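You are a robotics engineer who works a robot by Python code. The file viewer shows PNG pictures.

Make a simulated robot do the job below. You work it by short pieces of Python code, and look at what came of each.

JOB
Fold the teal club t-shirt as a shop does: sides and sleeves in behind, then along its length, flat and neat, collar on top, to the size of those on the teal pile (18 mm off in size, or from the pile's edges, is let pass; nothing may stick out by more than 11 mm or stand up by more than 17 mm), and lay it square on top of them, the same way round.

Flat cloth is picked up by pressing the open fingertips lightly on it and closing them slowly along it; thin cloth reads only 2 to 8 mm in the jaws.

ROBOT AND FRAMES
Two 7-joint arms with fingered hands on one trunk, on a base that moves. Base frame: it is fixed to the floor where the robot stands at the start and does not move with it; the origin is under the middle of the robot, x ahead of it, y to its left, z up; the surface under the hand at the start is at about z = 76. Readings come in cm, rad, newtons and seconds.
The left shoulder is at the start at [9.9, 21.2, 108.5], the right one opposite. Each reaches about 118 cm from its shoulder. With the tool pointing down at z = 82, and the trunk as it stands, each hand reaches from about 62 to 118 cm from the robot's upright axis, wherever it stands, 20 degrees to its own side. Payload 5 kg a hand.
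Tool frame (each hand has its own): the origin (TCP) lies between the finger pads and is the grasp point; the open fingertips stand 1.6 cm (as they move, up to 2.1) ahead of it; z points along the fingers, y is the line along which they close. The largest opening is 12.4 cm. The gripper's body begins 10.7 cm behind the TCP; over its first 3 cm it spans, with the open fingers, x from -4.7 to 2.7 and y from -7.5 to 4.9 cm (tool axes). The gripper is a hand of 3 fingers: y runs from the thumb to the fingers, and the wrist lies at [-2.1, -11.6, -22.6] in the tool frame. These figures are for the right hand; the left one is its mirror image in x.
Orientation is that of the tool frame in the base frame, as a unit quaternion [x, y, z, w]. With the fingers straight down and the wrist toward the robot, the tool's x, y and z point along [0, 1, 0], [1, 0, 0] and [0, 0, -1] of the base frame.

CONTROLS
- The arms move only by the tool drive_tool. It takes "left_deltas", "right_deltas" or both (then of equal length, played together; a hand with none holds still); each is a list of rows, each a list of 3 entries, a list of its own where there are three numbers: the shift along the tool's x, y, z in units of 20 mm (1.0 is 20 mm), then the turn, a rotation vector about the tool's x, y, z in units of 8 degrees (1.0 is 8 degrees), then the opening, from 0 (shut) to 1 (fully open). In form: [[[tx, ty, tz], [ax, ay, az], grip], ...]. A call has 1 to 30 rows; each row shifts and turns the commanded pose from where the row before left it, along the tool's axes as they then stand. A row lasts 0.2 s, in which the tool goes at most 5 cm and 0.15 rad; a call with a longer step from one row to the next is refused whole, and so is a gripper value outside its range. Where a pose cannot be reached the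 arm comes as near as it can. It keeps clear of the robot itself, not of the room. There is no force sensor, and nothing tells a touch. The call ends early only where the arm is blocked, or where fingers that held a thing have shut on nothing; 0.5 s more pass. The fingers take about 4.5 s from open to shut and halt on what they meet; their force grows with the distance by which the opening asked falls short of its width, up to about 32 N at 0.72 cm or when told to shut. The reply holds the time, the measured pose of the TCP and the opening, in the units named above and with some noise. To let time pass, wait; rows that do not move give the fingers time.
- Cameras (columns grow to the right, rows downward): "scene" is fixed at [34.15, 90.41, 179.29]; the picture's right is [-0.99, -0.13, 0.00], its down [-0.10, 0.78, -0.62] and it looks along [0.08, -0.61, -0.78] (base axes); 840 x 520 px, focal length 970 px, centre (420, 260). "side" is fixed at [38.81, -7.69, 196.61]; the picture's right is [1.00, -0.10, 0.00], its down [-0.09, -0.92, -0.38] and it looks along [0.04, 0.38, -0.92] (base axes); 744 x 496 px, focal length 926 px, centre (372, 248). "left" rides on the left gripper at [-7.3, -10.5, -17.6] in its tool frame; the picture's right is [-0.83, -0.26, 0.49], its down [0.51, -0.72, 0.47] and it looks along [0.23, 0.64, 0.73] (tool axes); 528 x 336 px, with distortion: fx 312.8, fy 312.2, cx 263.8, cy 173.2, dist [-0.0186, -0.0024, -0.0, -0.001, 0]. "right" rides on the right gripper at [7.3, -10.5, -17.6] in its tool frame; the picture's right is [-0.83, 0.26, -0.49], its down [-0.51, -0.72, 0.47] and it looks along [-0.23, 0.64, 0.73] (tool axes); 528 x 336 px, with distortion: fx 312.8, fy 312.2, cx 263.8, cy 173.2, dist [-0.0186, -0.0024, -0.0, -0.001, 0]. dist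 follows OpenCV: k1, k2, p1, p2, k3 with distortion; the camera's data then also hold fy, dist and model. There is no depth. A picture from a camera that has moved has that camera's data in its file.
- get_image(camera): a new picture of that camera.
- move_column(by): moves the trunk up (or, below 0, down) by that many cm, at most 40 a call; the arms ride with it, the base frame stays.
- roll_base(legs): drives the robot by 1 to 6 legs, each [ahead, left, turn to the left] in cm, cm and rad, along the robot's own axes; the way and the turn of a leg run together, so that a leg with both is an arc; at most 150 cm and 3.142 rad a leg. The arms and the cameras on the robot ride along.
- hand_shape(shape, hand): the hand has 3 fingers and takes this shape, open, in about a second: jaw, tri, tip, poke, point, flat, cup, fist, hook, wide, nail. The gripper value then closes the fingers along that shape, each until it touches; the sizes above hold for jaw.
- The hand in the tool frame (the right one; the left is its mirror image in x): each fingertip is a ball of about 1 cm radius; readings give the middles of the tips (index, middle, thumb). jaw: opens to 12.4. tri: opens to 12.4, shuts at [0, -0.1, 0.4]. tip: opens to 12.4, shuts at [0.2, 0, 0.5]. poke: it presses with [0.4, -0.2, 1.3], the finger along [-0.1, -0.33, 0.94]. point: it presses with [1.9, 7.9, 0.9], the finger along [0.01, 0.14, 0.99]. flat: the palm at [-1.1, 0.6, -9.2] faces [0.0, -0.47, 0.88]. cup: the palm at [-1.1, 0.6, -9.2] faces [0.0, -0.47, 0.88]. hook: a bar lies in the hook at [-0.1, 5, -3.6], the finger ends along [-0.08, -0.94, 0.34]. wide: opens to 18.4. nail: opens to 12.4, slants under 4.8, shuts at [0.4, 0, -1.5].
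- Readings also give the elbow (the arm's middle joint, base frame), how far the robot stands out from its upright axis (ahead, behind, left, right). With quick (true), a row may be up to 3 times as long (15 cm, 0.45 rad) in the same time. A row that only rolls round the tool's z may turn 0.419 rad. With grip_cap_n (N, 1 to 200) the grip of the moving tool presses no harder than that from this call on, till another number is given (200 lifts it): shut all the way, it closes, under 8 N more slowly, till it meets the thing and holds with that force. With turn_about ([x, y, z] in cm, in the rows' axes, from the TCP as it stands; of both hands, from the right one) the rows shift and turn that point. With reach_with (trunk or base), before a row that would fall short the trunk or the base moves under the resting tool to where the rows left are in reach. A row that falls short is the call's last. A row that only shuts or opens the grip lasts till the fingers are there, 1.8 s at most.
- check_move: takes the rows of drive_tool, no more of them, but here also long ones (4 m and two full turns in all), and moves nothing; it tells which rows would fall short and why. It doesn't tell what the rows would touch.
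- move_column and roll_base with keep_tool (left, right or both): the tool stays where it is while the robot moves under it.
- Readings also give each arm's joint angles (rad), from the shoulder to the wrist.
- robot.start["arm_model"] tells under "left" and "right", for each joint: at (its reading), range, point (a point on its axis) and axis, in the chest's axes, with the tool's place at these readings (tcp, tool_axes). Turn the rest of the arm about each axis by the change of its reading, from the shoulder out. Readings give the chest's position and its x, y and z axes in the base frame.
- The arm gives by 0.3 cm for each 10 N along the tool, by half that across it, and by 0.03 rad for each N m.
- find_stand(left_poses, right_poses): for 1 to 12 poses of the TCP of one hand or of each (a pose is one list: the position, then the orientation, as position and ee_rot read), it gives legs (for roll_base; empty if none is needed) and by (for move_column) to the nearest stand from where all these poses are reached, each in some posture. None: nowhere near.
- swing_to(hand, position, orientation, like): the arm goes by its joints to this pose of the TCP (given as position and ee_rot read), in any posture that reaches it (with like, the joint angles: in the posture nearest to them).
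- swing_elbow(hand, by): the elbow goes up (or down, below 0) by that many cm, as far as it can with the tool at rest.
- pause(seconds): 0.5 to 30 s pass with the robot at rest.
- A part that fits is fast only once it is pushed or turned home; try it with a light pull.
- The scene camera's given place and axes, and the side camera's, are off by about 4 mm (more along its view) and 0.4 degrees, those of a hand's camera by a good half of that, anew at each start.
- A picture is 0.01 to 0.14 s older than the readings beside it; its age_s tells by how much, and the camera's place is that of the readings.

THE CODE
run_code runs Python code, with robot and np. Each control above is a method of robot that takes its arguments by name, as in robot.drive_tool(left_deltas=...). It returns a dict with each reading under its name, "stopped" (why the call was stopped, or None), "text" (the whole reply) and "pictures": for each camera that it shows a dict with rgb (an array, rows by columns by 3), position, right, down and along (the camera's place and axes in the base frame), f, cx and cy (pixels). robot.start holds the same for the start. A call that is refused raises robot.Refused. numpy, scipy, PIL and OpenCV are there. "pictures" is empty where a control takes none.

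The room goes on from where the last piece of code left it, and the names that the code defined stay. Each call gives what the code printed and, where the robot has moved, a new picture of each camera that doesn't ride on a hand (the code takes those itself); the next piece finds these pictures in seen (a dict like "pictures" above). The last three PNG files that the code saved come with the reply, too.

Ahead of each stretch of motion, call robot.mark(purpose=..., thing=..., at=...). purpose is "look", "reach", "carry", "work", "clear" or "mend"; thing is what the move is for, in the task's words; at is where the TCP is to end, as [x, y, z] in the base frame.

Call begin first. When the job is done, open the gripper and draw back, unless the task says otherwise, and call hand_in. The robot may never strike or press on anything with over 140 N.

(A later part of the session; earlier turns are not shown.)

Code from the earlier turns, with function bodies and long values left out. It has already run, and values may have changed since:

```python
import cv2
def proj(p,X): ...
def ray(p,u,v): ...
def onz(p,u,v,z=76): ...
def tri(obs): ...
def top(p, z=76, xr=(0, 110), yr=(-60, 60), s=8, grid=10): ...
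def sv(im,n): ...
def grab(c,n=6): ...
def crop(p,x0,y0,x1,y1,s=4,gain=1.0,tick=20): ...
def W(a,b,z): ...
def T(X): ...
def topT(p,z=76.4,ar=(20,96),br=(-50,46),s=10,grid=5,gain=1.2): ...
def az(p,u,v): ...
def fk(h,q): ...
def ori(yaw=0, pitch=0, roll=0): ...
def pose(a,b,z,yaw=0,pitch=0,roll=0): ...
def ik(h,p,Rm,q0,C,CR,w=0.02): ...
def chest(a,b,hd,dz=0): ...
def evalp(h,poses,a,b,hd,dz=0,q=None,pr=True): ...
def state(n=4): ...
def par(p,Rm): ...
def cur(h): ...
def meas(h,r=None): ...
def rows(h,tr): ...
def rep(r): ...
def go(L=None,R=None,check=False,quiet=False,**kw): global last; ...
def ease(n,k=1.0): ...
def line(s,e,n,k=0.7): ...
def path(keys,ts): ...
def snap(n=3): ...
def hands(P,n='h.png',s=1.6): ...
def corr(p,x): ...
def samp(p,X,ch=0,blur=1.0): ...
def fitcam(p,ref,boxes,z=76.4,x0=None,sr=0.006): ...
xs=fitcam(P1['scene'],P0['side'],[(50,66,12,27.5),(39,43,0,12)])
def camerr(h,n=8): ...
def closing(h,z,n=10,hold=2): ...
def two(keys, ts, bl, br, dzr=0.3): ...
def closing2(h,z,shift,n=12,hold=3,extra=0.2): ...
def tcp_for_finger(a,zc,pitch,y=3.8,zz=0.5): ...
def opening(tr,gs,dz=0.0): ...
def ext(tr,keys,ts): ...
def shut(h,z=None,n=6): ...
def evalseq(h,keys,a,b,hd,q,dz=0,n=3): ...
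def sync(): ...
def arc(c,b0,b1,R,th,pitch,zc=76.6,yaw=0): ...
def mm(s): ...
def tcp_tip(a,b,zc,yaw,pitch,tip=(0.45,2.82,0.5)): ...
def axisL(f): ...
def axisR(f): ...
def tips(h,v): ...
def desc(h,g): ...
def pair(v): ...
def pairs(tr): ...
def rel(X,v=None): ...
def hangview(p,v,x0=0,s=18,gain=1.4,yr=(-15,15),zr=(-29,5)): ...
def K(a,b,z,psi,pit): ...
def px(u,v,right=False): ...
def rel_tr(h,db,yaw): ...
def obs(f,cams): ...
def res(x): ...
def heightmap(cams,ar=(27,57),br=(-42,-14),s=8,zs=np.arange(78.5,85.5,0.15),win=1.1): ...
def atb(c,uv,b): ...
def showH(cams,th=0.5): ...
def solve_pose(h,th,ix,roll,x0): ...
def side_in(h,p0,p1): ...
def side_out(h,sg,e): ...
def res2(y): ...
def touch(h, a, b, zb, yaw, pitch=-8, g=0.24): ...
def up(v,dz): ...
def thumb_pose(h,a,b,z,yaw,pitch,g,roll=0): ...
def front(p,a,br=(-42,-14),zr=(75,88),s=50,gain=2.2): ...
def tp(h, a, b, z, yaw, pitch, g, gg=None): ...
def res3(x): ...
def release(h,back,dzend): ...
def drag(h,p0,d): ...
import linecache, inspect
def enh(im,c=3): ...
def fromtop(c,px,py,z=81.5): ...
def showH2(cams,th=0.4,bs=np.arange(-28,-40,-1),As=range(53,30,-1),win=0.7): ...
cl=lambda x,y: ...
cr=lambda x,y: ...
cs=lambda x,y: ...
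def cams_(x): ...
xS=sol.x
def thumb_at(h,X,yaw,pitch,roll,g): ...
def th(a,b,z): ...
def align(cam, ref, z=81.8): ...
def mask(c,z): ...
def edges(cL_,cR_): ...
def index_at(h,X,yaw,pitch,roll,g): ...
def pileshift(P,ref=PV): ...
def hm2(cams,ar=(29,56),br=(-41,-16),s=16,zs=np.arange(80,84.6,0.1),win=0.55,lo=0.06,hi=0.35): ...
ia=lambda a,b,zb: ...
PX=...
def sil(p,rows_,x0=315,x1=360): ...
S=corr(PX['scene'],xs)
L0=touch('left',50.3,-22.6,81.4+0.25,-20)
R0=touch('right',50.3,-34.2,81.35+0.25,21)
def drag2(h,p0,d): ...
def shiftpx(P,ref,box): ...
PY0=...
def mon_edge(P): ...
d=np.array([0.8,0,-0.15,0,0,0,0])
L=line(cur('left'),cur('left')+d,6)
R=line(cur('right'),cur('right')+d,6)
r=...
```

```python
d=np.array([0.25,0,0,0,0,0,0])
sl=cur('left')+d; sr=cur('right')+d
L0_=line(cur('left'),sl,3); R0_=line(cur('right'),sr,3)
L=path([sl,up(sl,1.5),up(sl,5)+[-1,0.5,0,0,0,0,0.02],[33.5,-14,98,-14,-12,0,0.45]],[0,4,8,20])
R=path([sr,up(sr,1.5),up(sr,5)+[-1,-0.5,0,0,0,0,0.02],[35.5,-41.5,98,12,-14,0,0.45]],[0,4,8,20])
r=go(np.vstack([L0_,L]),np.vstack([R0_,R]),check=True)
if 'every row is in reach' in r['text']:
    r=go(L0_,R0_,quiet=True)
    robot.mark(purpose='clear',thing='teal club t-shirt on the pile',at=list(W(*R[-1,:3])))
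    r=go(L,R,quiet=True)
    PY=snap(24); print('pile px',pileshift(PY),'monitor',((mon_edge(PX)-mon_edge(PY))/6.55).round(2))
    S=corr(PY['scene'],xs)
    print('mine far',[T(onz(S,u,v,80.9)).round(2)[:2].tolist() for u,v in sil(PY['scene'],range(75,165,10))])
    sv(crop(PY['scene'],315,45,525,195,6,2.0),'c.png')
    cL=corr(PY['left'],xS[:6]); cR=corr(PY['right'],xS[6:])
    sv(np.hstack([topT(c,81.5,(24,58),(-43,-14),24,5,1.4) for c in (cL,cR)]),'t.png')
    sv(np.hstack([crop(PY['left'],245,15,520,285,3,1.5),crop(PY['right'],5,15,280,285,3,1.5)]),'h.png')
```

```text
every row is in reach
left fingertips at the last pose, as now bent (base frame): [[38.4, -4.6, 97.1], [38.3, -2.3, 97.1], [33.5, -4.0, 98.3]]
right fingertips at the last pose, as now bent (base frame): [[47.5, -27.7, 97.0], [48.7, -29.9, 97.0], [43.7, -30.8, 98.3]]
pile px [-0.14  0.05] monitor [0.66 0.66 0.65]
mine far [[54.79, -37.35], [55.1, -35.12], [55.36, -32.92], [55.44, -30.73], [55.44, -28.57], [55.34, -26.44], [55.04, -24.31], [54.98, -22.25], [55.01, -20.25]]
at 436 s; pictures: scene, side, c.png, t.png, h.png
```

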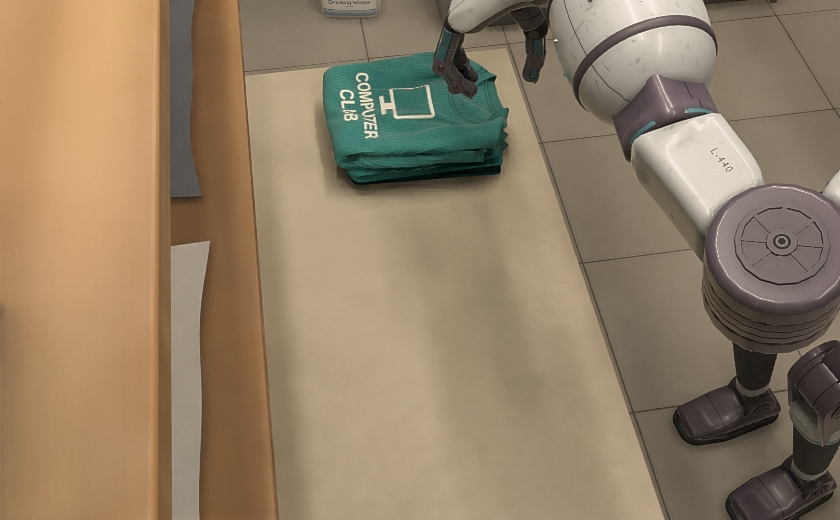

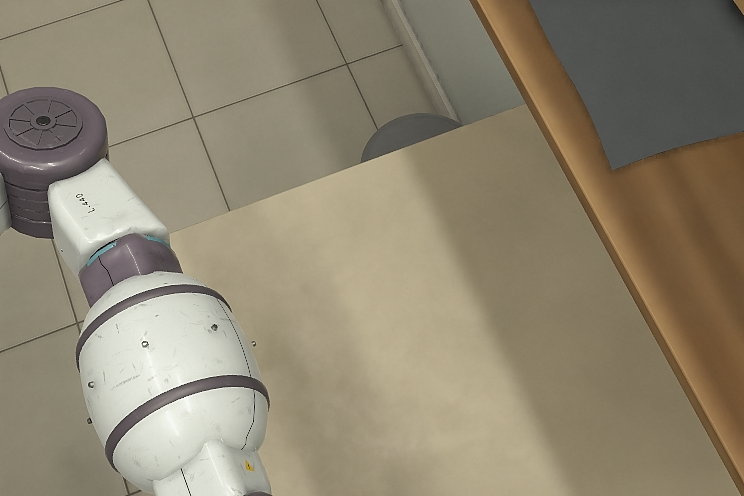

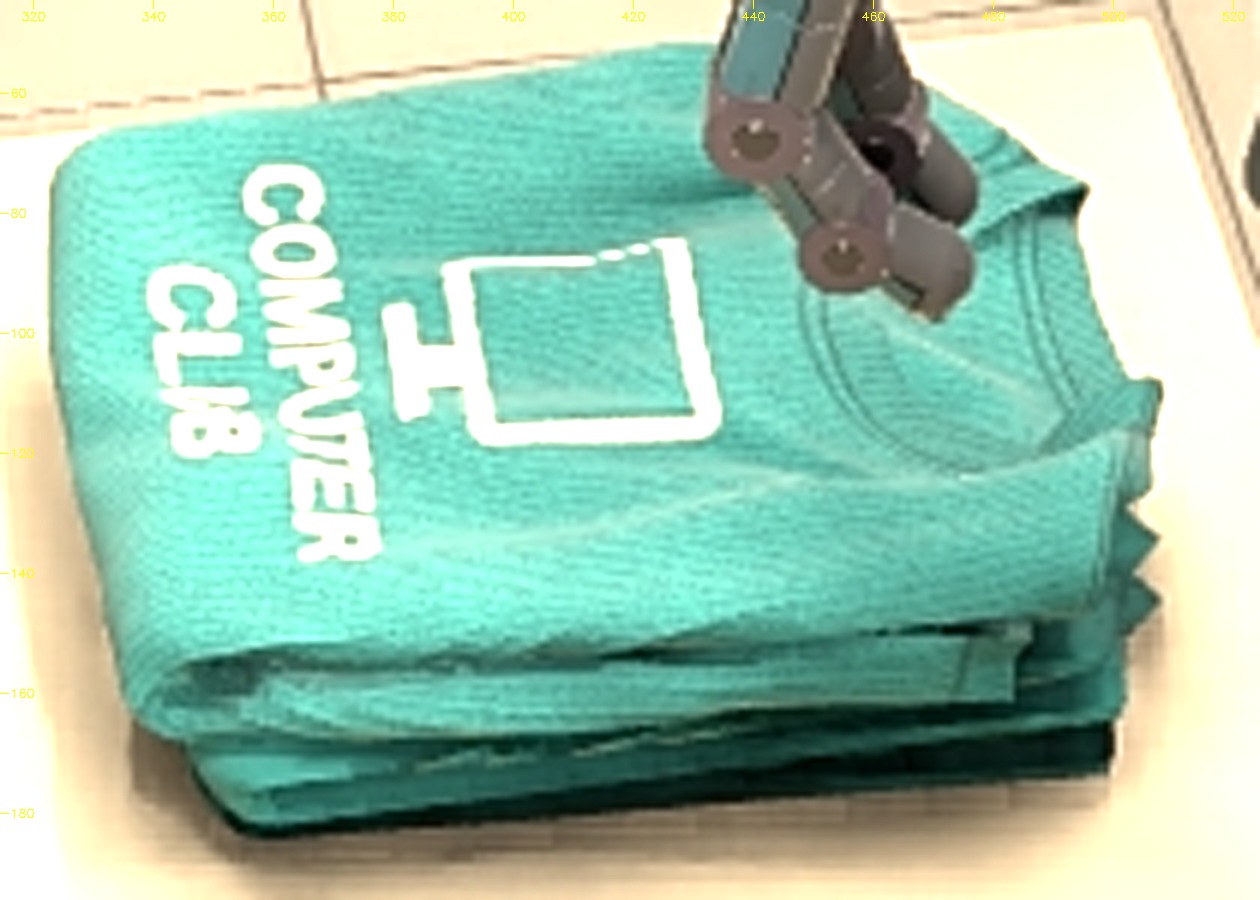

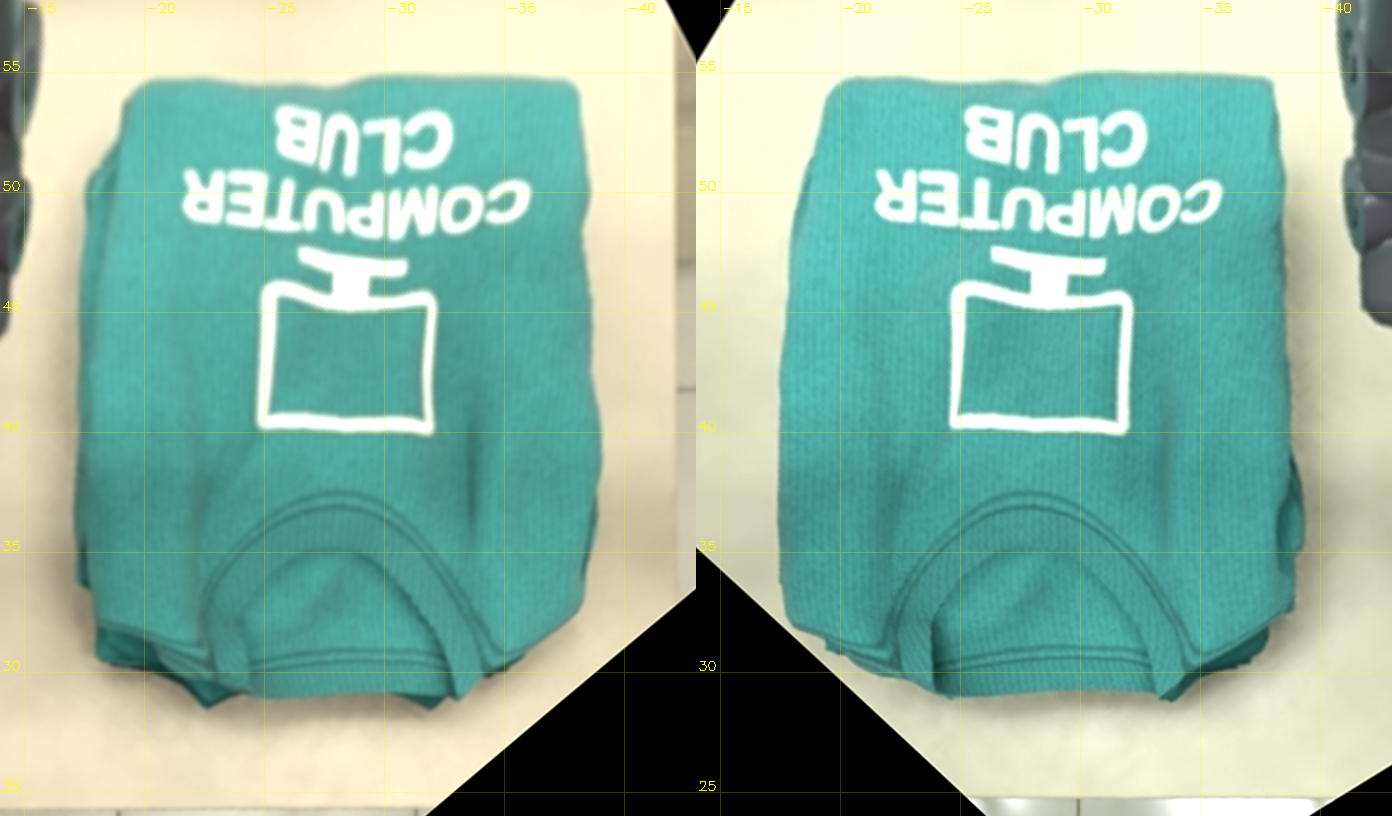

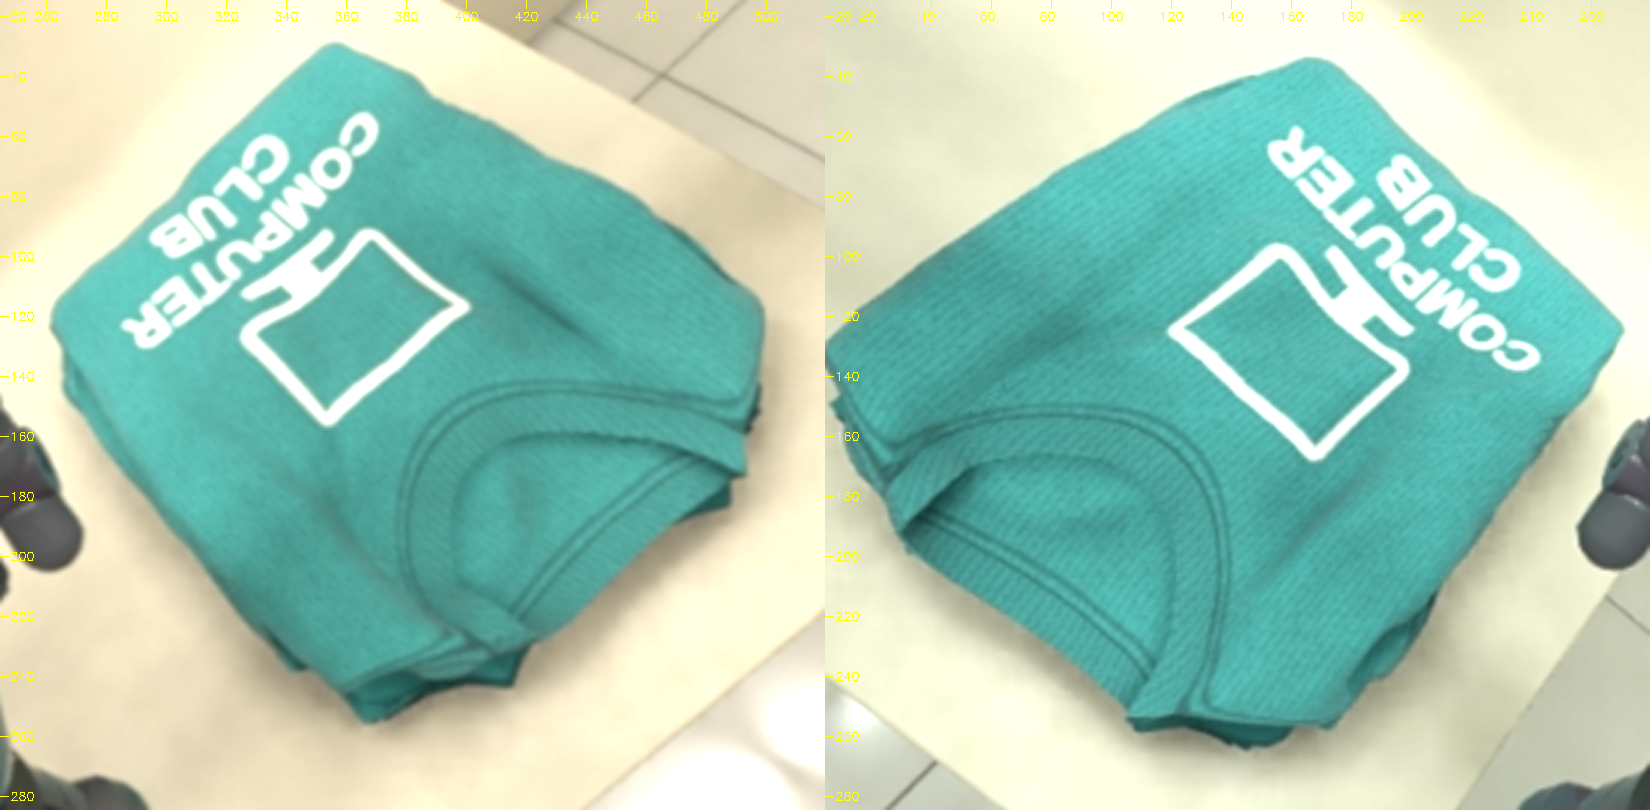

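```python
ims=[]
for n in 'DEFGHIJKLMN':
    p=globals().get('P'+n)
    if not p: continue
    im=topT(p['right'],80.5,(24,58),(-43,-14),11,5,1.5); cv2.putText(im,n,(280,365),0,1,(255,0,0),2); ims.append(im)
while len(ims)%4: ims.append(ims[0]*0)
sv(np.vstack([np.hstack(ims[i:i+4]) for i in range(0,len(ims),4)]),'o.png')
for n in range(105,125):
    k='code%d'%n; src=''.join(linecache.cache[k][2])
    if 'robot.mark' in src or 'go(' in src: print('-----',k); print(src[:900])
```

```text
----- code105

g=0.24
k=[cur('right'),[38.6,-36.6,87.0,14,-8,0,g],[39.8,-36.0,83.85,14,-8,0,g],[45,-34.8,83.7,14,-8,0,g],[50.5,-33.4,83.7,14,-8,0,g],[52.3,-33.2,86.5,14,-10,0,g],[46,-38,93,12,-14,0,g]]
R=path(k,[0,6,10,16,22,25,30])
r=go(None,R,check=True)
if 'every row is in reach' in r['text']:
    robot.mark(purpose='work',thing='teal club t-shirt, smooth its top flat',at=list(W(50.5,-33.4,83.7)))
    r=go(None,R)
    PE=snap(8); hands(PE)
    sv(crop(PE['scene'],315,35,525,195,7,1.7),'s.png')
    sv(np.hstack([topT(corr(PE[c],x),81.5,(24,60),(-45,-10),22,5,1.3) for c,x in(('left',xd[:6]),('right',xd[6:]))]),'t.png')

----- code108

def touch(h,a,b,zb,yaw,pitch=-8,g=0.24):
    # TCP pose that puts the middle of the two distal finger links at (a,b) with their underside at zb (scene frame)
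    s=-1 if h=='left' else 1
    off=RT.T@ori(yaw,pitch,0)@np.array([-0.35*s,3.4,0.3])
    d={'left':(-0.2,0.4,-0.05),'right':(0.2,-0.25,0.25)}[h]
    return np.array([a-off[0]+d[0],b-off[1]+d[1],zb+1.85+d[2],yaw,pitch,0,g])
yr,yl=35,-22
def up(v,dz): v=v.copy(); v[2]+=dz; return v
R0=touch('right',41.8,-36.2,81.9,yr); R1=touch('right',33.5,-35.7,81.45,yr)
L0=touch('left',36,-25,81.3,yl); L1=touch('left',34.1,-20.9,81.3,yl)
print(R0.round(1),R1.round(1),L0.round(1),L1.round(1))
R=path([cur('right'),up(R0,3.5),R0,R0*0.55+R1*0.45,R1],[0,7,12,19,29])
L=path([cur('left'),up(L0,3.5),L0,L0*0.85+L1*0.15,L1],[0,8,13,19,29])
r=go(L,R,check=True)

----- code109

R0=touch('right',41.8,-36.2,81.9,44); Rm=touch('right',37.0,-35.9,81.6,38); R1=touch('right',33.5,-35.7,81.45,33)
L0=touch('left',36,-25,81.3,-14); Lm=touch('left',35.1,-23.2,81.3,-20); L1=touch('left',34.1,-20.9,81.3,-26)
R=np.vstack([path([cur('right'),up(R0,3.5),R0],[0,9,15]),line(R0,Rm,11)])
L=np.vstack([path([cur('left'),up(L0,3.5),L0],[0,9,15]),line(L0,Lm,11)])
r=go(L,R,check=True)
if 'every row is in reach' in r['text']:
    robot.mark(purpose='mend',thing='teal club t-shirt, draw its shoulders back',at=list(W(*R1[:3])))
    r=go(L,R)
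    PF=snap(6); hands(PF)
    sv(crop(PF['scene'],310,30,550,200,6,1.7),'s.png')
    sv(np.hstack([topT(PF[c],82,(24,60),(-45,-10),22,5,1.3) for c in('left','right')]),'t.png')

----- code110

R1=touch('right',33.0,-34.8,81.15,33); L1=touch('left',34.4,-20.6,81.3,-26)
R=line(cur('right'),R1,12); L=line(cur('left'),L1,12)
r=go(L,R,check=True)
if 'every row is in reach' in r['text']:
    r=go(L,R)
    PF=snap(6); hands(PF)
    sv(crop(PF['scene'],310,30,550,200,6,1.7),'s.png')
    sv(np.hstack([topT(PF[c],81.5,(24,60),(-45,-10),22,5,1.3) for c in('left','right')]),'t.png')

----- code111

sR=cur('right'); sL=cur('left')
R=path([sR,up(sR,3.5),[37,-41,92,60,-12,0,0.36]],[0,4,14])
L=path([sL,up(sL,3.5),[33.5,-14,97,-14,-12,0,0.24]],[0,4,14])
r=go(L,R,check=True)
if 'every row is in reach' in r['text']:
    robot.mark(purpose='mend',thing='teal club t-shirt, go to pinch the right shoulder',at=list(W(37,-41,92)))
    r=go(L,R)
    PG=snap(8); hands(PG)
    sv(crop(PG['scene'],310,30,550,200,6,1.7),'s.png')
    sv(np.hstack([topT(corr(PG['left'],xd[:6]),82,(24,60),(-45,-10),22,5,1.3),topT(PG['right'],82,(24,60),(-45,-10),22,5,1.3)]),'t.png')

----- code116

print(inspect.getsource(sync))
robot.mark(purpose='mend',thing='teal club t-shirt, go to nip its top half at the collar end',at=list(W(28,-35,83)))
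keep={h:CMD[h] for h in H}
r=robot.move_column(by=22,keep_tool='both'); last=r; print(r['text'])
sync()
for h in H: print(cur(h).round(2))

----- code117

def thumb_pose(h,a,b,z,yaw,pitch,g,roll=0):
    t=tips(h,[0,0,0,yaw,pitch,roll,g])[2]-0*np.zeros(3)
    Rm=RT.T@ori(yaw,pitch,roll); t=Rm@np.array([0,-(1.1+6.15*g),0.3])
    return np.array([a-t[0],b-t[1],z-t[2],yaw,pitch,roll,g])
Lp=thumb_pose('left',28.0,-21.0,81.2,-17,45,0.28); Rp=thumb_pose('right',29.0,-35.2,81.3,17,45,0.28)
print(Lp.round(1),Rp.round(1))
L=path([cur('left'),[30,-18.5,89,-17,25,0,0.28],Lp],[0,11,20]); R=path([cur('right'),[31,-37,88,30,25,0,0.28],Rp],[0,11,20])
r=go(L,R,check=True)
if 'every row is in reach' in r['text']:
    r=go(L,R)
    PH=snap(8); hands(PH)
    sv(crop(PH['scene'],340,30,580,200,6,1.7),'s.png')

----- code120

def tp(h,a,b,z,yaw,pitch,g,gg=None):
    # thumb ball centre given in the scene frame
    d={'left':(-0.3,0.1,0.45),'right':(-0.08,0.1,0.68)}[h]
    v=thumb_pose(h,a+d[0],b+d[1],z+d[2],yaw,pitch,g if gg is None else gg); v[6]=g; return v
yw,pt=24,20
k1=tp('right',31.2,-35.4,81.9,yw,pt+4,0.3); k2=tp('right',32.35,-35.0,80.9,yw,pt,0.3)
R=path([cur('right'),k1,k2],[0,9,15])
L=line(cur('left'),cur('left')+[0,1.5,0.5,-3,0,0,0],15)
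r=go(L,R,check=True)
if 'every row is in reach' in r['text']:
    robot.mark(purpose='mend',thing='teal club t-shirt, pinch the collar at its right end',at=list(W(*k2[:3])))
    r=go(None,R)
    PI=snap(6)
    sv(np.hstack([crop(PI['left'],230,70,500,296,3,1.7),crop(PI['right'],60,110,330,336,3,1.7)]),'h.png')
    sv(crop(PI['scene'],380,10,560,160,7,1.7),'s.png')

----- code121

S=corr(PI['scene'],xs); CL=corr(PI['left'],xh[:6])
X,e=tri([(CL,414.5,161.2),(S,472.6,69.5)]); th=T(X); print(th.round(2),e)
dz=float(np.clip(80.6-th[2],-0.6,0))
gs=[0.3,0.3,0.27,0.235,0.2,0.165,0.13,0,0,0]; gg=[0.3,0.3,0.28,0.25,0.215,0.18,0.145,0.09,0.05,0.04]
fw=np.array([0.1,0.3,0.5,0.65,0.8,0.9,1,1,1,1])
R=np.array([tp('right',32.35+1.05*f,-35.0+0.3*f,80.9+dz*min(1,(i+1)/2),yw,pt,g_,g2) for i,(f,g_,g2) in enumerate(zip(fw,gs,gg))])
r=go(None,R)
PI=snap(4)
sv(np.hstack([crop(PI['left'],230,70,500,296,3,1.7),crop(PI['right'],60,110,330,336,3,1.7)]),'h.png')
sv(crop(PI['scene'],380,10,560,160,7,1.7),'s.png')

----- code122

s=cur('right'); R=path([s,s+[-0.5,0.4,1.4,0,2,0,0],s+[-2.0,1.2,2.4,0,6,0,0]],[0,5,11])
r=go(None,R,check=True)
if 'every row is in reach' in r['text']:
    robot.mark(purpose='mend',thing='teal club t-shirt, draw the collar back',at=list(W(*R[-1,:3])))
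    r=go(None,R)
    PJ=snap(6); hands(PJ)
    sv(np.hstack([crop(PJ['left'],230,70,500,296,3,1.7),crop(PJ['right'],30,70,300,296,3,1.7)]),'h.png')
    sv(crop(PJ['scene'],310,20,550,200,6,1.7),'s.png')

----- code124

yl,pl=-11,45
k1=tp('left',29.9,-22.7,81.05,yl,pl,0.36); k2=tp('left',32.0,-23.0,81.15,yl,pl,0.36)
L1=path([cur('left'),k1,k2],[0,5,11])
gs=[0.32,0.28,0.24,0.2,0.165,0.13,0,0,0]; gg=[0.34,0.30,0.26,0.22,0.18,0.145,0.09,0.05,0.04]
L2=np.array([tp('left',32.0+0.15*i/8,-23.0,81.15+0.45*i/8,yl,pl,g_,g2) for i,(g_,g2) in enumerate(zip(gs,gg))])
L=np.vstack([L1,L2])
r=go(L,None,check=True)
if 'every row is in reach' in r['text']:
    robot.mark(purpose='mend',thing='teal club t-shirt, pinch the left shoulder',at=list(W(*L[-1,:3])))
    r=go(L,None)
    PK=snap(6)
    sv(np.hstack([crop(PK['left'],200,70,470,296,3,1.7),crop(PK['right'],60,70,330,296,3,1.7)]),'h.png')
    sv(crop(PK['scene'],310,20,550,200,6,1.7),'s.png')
at 436 s; pictures: o.png
```

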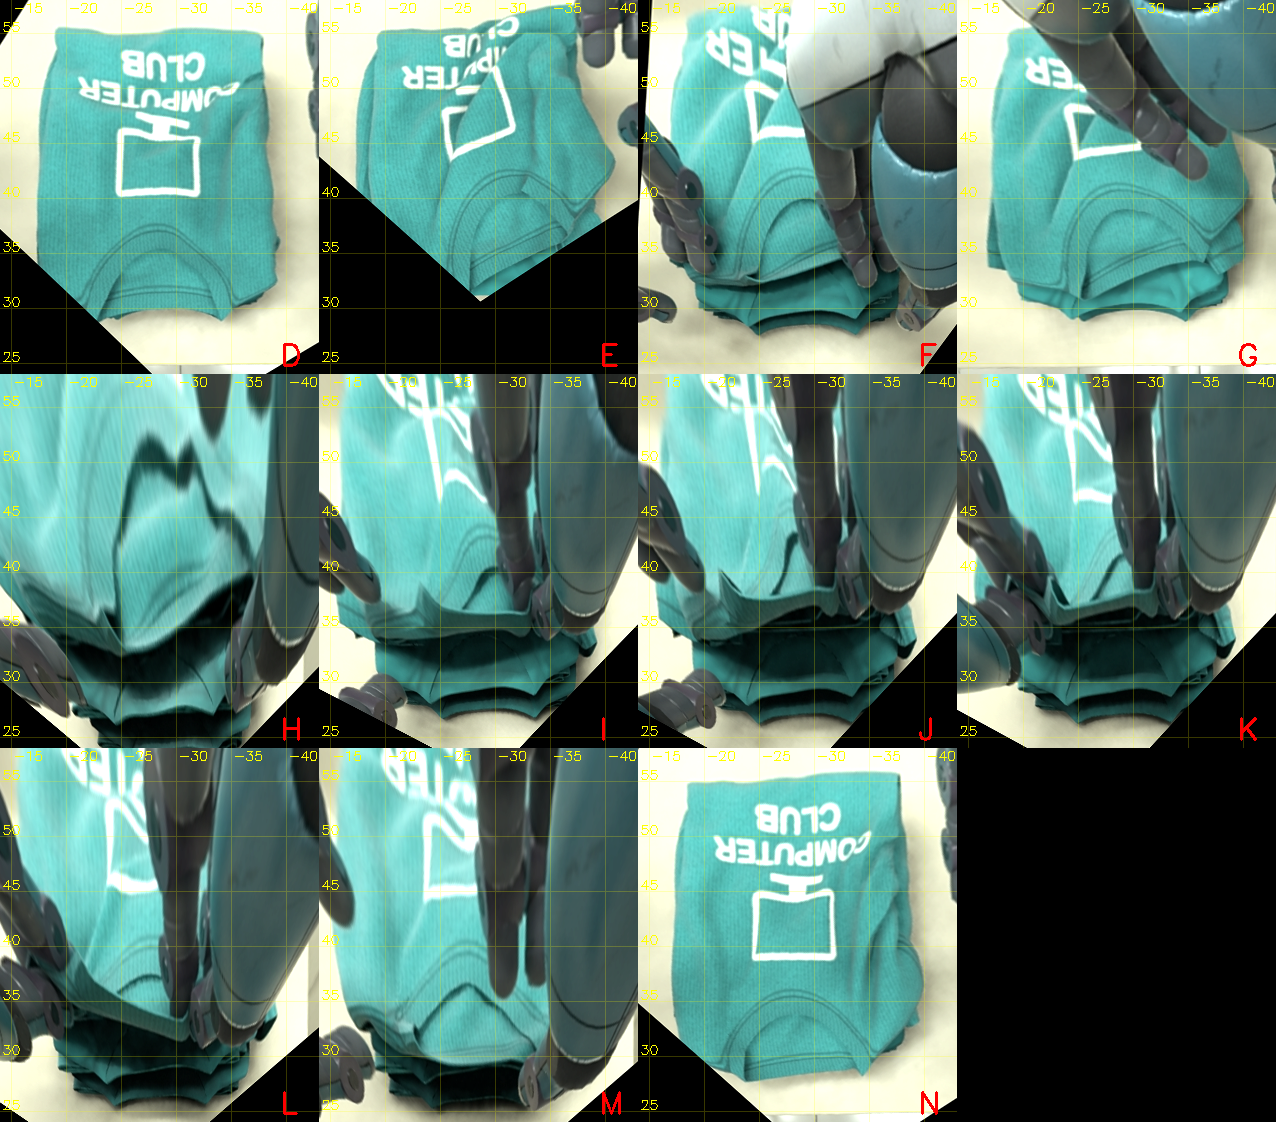

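```python
ic=lambda a,zb:index_at('right',(a,-27.0,zb+1.6),12,-12,0,0.26)
def state(r):
    d=r['right'] if 'right' in r and isinstance(r['right'],dict) else r
    return d
p0=ic(36.2,82.6); p1=ic(36.2,81.0)
print(p1.round(2),np.round(tips('right',p1),1))
A=path([cur('right'),up(p0,3.0)+[0,-1.0,0,0,0,0,0],p0,p1],[0,11,16,23])
r=go(None,A,check=True)
if 'every row is in reach' in r['text']:
    robot.mark(purpose='mend',thing='teal club t-shirt, draw it square onto the pile',at=list(W(*p1[:3])))
    r=go(None,A)
    for zb in (80.75,80.5):
        r=go(None,line(cur('right'),ic(36.2,zb),2))
    PZ0=snap(6)
    sv(np.hstack([crop(PZ0['left'],245,0,528,285,3,1.5),crop(PZ0['right'],130,51,430,336,3,1.5)]),'h.png')
    sv(crop(PZ0['scene'],315,20,525,195,6,1.7),'s.png')
```

```text
[ 33.99 -28.34  83.63  12.   -12.     0.     0.26] [[ 36.2 -27.   82.6]
 [ 36.7 -29.4  82.6]
 [ 31.4 -28.9  83.7]]
every row is in reach
right fingertips at the last pose, as now bent (base frame): [[43.3, -15.0, 82.3], [44.6, -17.1, 82.3], [37.3, -19.3, 84.1]]
t 440.8 stopped None
left cmd [ 33.5  -14.    98.   -14.   -12.    -0.     0.45] 
   meas [ 33.51 -14.08  98.05 -14.01 -11.93   0.04] w 5.53 tips [[-0.79, 3.65, 0.51], [1.57, 3.81, 0.43], [0.02, -3.86, 0.25]] 
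   q [1.597, 0.154, -1.438, 1.925, 0.869, -1.616, 1.223] elb [ 22.  33. 115.]
right cmd [ 33.99 -28.34  83.63  12.   -12.    -0.     0.26] 
   meas [ 33.9  -28.38  83.68  11.59 -11.77  -0.21] w 3.22 tips [[0.96, 2.53, 0.46], [-1.6, 2.57, 0.49], [-0.04, -2.69, 0.29]] 
   q [0.946, 1.414, -1.086, 2.211, 0.771, -0.998, 0.993] elb [  3. -66. 123.]
t 441.5 stopped None
left cmd [ 33.5  -14.    98.   -14.   -12.    -0.     0.45] 
   meas [ 33.5  -14.09  98.05 -14.01 -11.93   0.04] w 5.53 tips [[-0.79, 3.65, 0.51], [1.57, 3.81, 0.43], [0.02, -3.86, 0.25]] 
   q [1.597, 0.154, -1.438, 1.925, 0.869, -1.616, 1.223] elb [ 22.  33. 115.]
right cmd [ 33.99 -28.34  83.38  12.   -12.    -0.     0.26] 
   meas [ 33.92 -28.36  83.46  11.58 -11.87  -0.27] w 3.22 tips [[0.96, 2.53, 0.46], [-1.6, 2.57, 0.49], [-0.04, -2.69, 0.29]] 
   q [0.942, 1.41, -1.087, 2.21, 0.766, -0.997, 0.993] elb [  4. -66. 122.]
t 442.7 stopped None
left cmd [ 33.5  -14.    98.   -14.   -12.    -0.     0.45] 
   meas [ 33.49 -14.09  98.06 -14.01 -11.93   0.04] w 5.53 tips [[-0.79, 3.65, 0.51], [1.57, 3.81, 0.43], [0.02, -3.86, 0.25]] 
   q [1.597, 0.154, -1.438, 1.925, 0.869, -1.616, 1.223] elb [ 22.  33. 115.]
right cmd [ 33.99 -28.34  83.13  12.   -12.    -0.     0.26] 
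   meas [ 33.94 -28.36  83.12  11.58 -11.72  -0.31] w 3.26 tips [[0.95, 2.63, 0.52], [-1.6, 2.57, 0.49], [-0.04, -2.69, 0.29]] 
   q [0.939, 1.407, -1.089, 2.204, 0.759, -0.993, 0.997] elb [  4. -66. 122.]
at 443 s; pictures: scene, side, h.png, s.png
```

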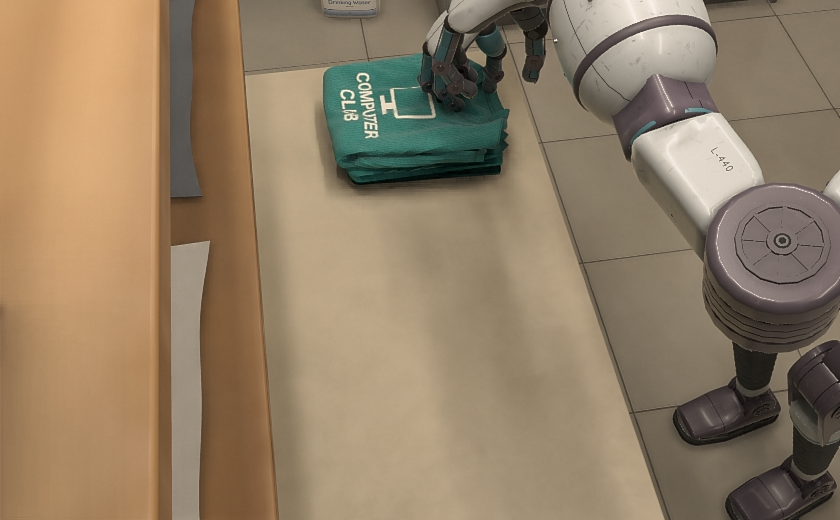

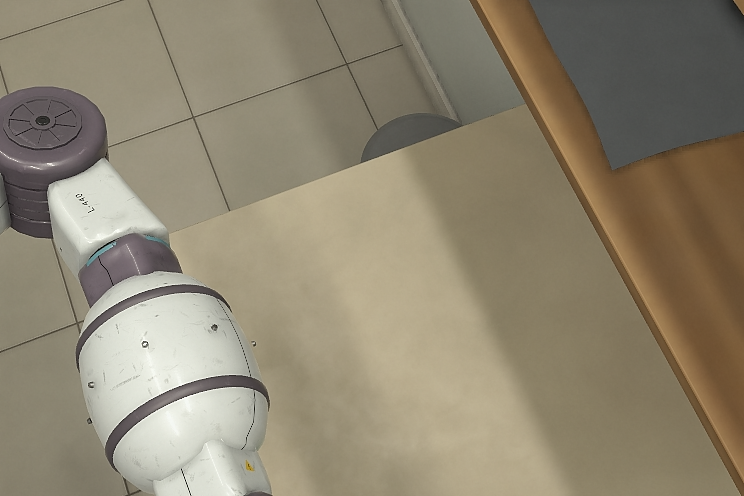

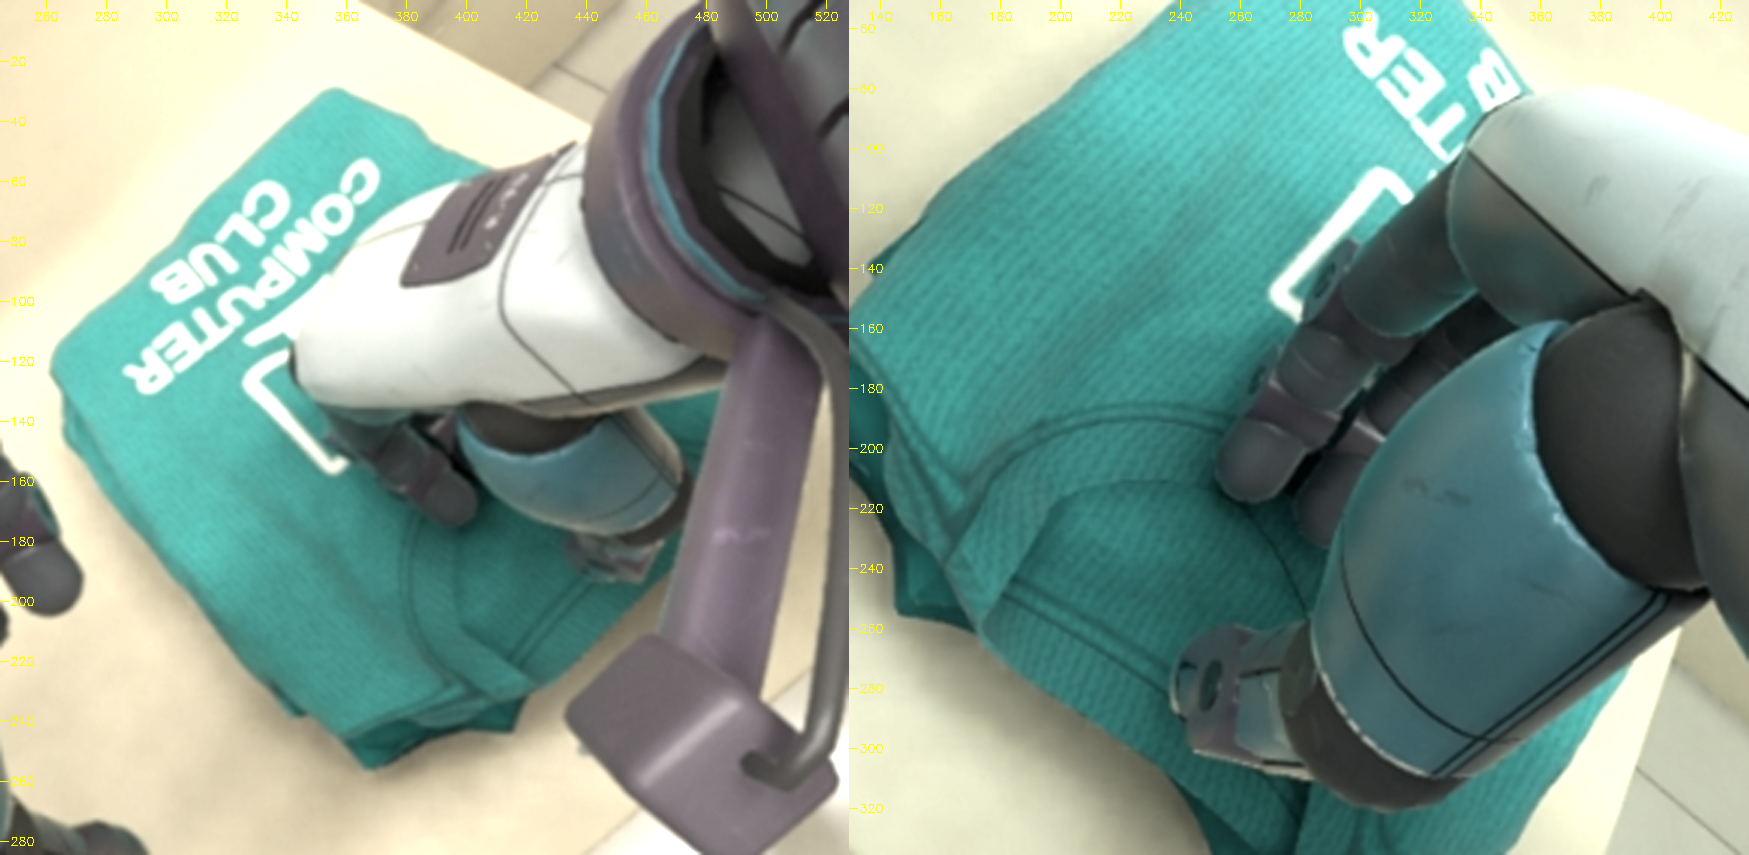

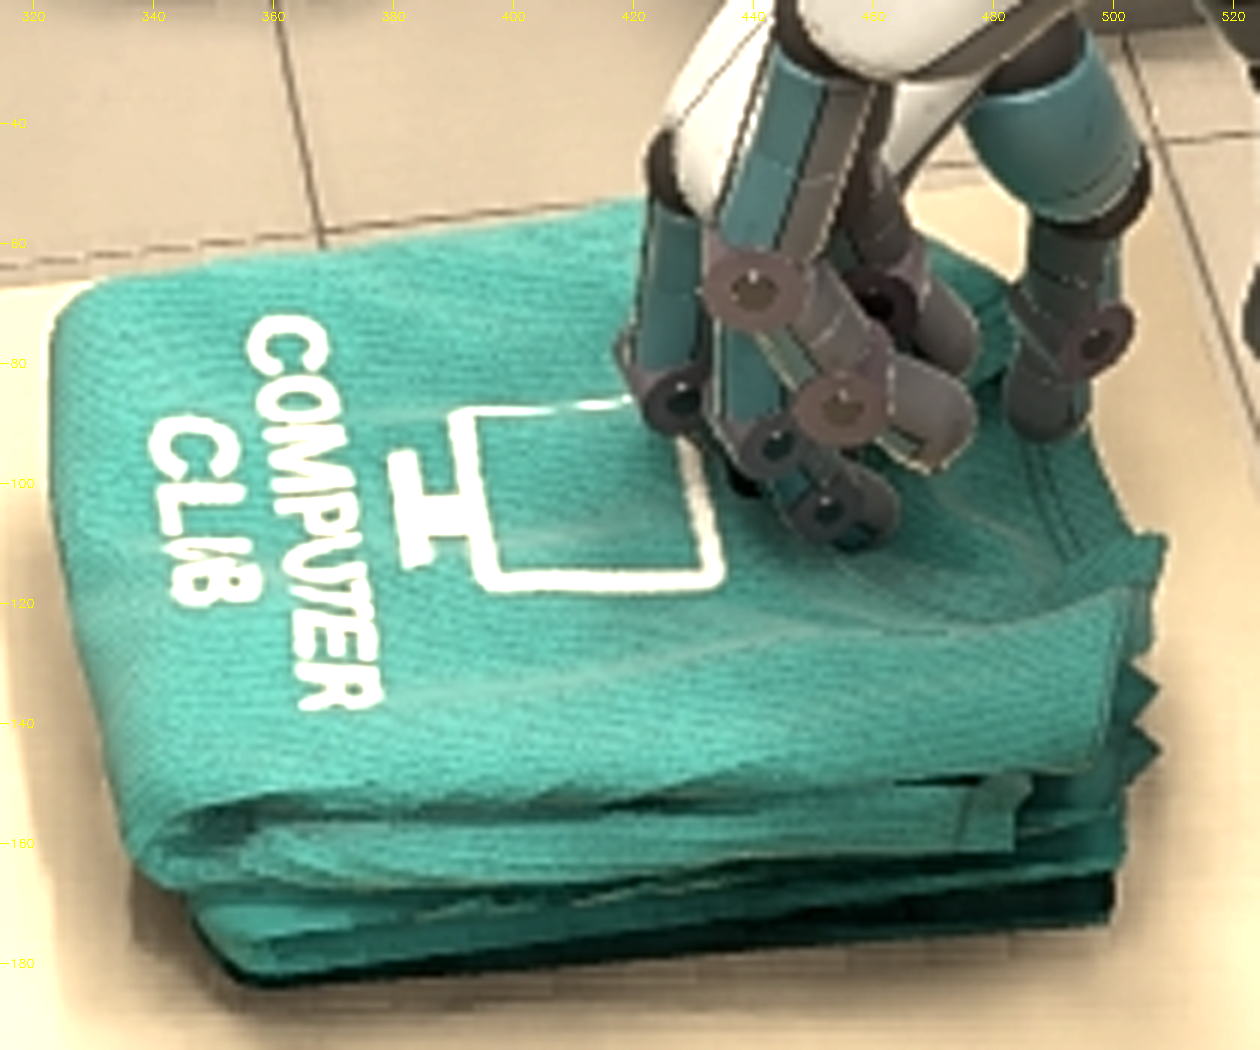

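```python
for zb in (80.3,80.1,79.9):
    r=go(None,line(cur('right'),ic(36.2,zb),2),quiet=True)
    m_=meas('right',r); dz=m_[2]-cur('right')[2]
    print(zb,(m_-cur('right')[:6]).round(2),r['right_fingertips'])
    if dz>0.11 or r['right_fingertips'][0][2]<0.38: break
PZ1=snap(6)
sv(np.hstack([crop(PZ1['left'],245,0,528,285,3,1.5),crop(PZ1['right'],130,51,430,336,3,1.5)]),'h.png')
```

```text
80.3 [-0.03 -0.02  0.08 -0.42  0.38 -0.26] [[0.95, 2.63, 0.52], [-1.6, 2.57, 0.49], [-0.04, -2.69, 0.29]]
80.1 [ 0.   -0.02  0.16 -0.26  0.54 -0.28] [[0.84, 2.49, 0.51], [-1.61, 2.63, 0.38], [-0.04, -2.69, 0.29]]
at 444 s; pictures: scene, side, h.png
```

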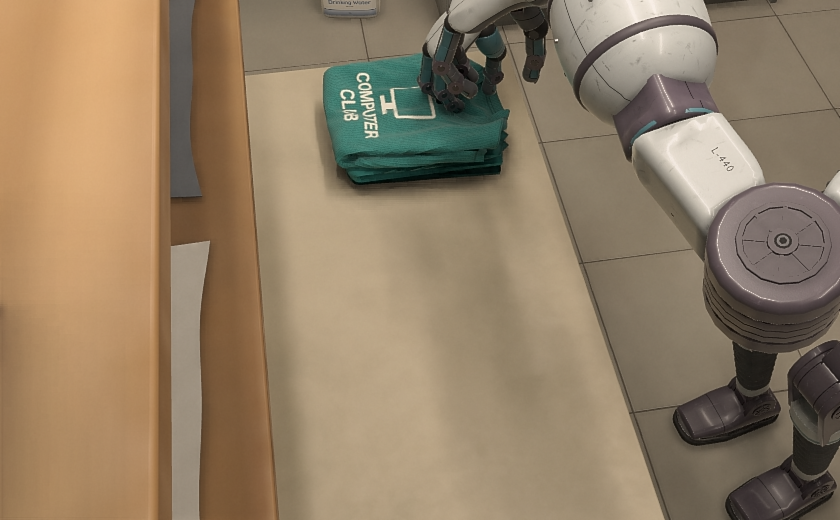

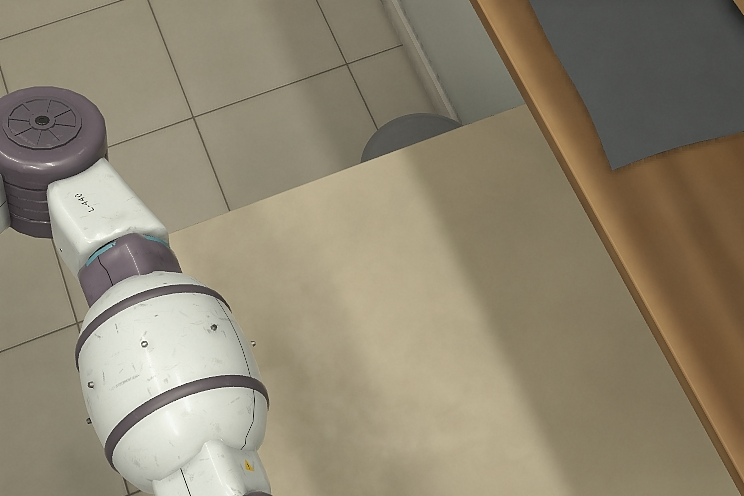

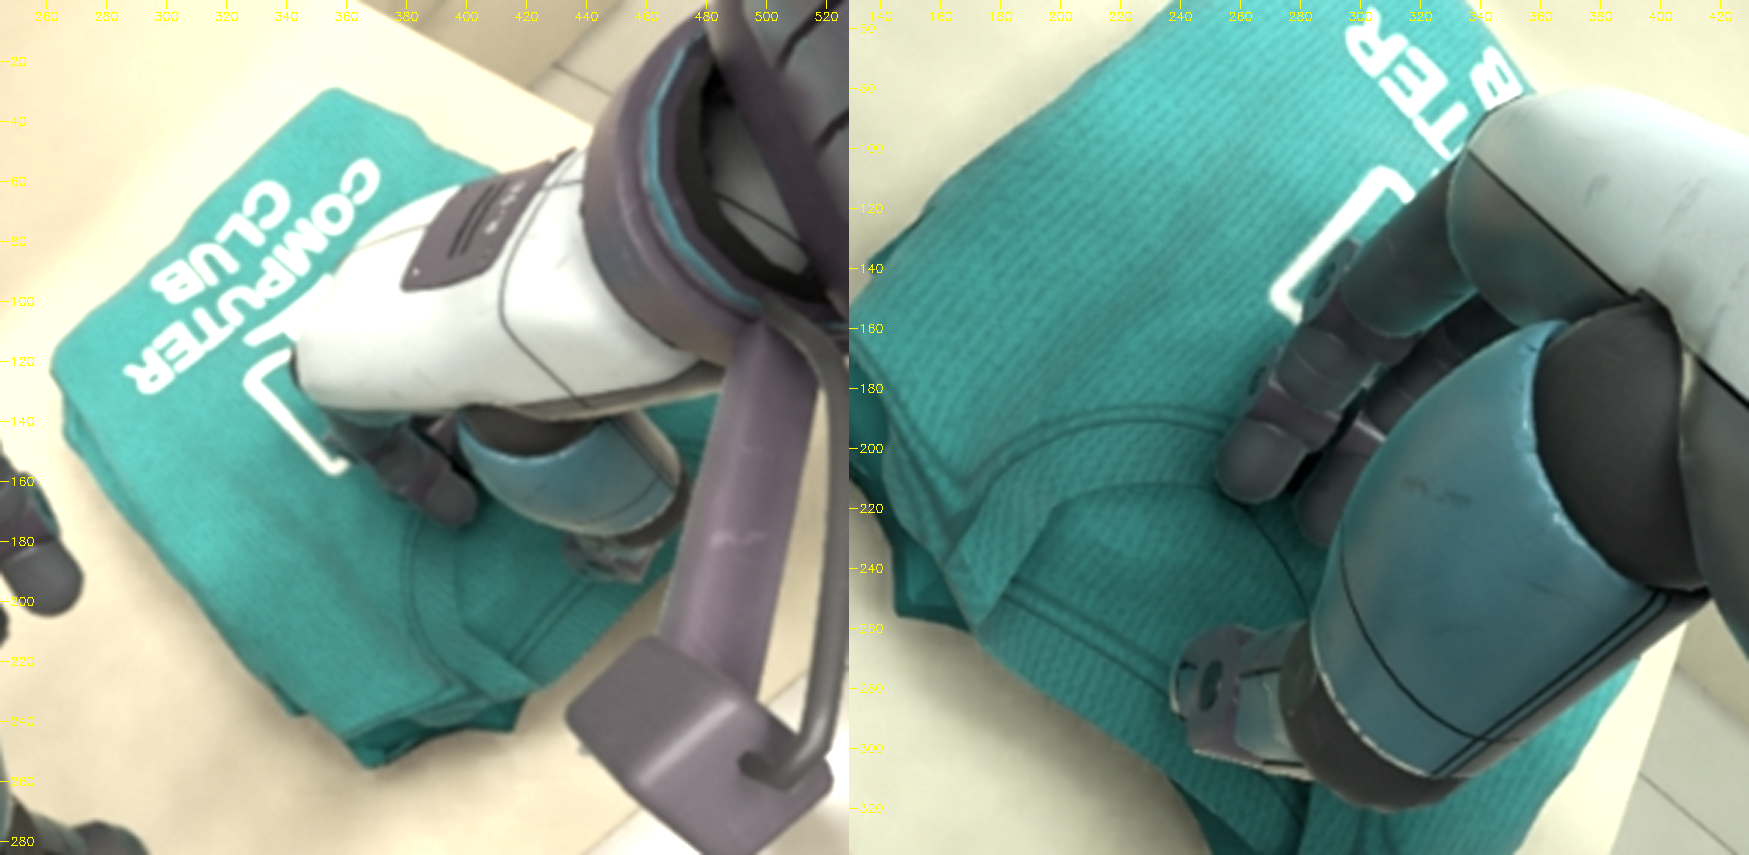

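```python
s=cur('right'); R=line(s,s+[-1.2,0,0,0,0,0,0],8)
r=go(None,R,check=True)
def fold(P): 
    S_=corr(P['scene'],xs); return np.array([T(onz(S_,u,v,80.9))[0] for u,v in sil(P['scene'],range(75,165,10))]).round(2)
if 'every row is in reach' in r['text']:
    r=go(None,R,quiet=True); print((meas('right',r)-cur('right')[:6]).round(2),r['right_fingertips'])
    PZ2=snap(8)
    print('pile px',pileshift(PZ2,PZ1),'hem',shiftpx(PZ2,PZ1,(462,150,492,163)),'print',shiftpx(PZ2,PZ1,(340,70,400,140)))
    print(fold(PZ1),fold(PZ2))
    sv(np.vstack([crop(PZ1['scene'],315,75,525,195,6,2.0),crop(PZ2['scene'],315,75,525,195,6,2.0)]),'s.png')
    sv(np.hstack([crop(PZ2['left'],245,0,528,285,3,1.5),crop(PZ2['right'],130,51,430,336,3,1.5)]),'h.png')
```

```text
every row is in reach
right fingertips at the last pose, as now bent (base frame): [[41.2, -16.0, 81.7], [42.5, -18.0, 81.8], [37.2, -19.1, 82.9]]
[-0.02 -0.07  0.05 -0.42  0.54 -0.3 ] [[0.84, 2.49, 0.51], [-1.52, 2.59, 0.44], [-0.04, -2.69, 0.29]]
pile px [ 0.13 -0.04] hem (0.04, 0.11, 1.12) print (0.92, -0.24, 0.53)
[54.78 55.1  55.35 55.45 55.45 55.36 55.02 54.96 54.98] [54.54 54.64 54.88 54.97 54.99 54.93 54.47 54.64 54.73]
at 446 s; pictures: scene, side, s.png, h.png
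```

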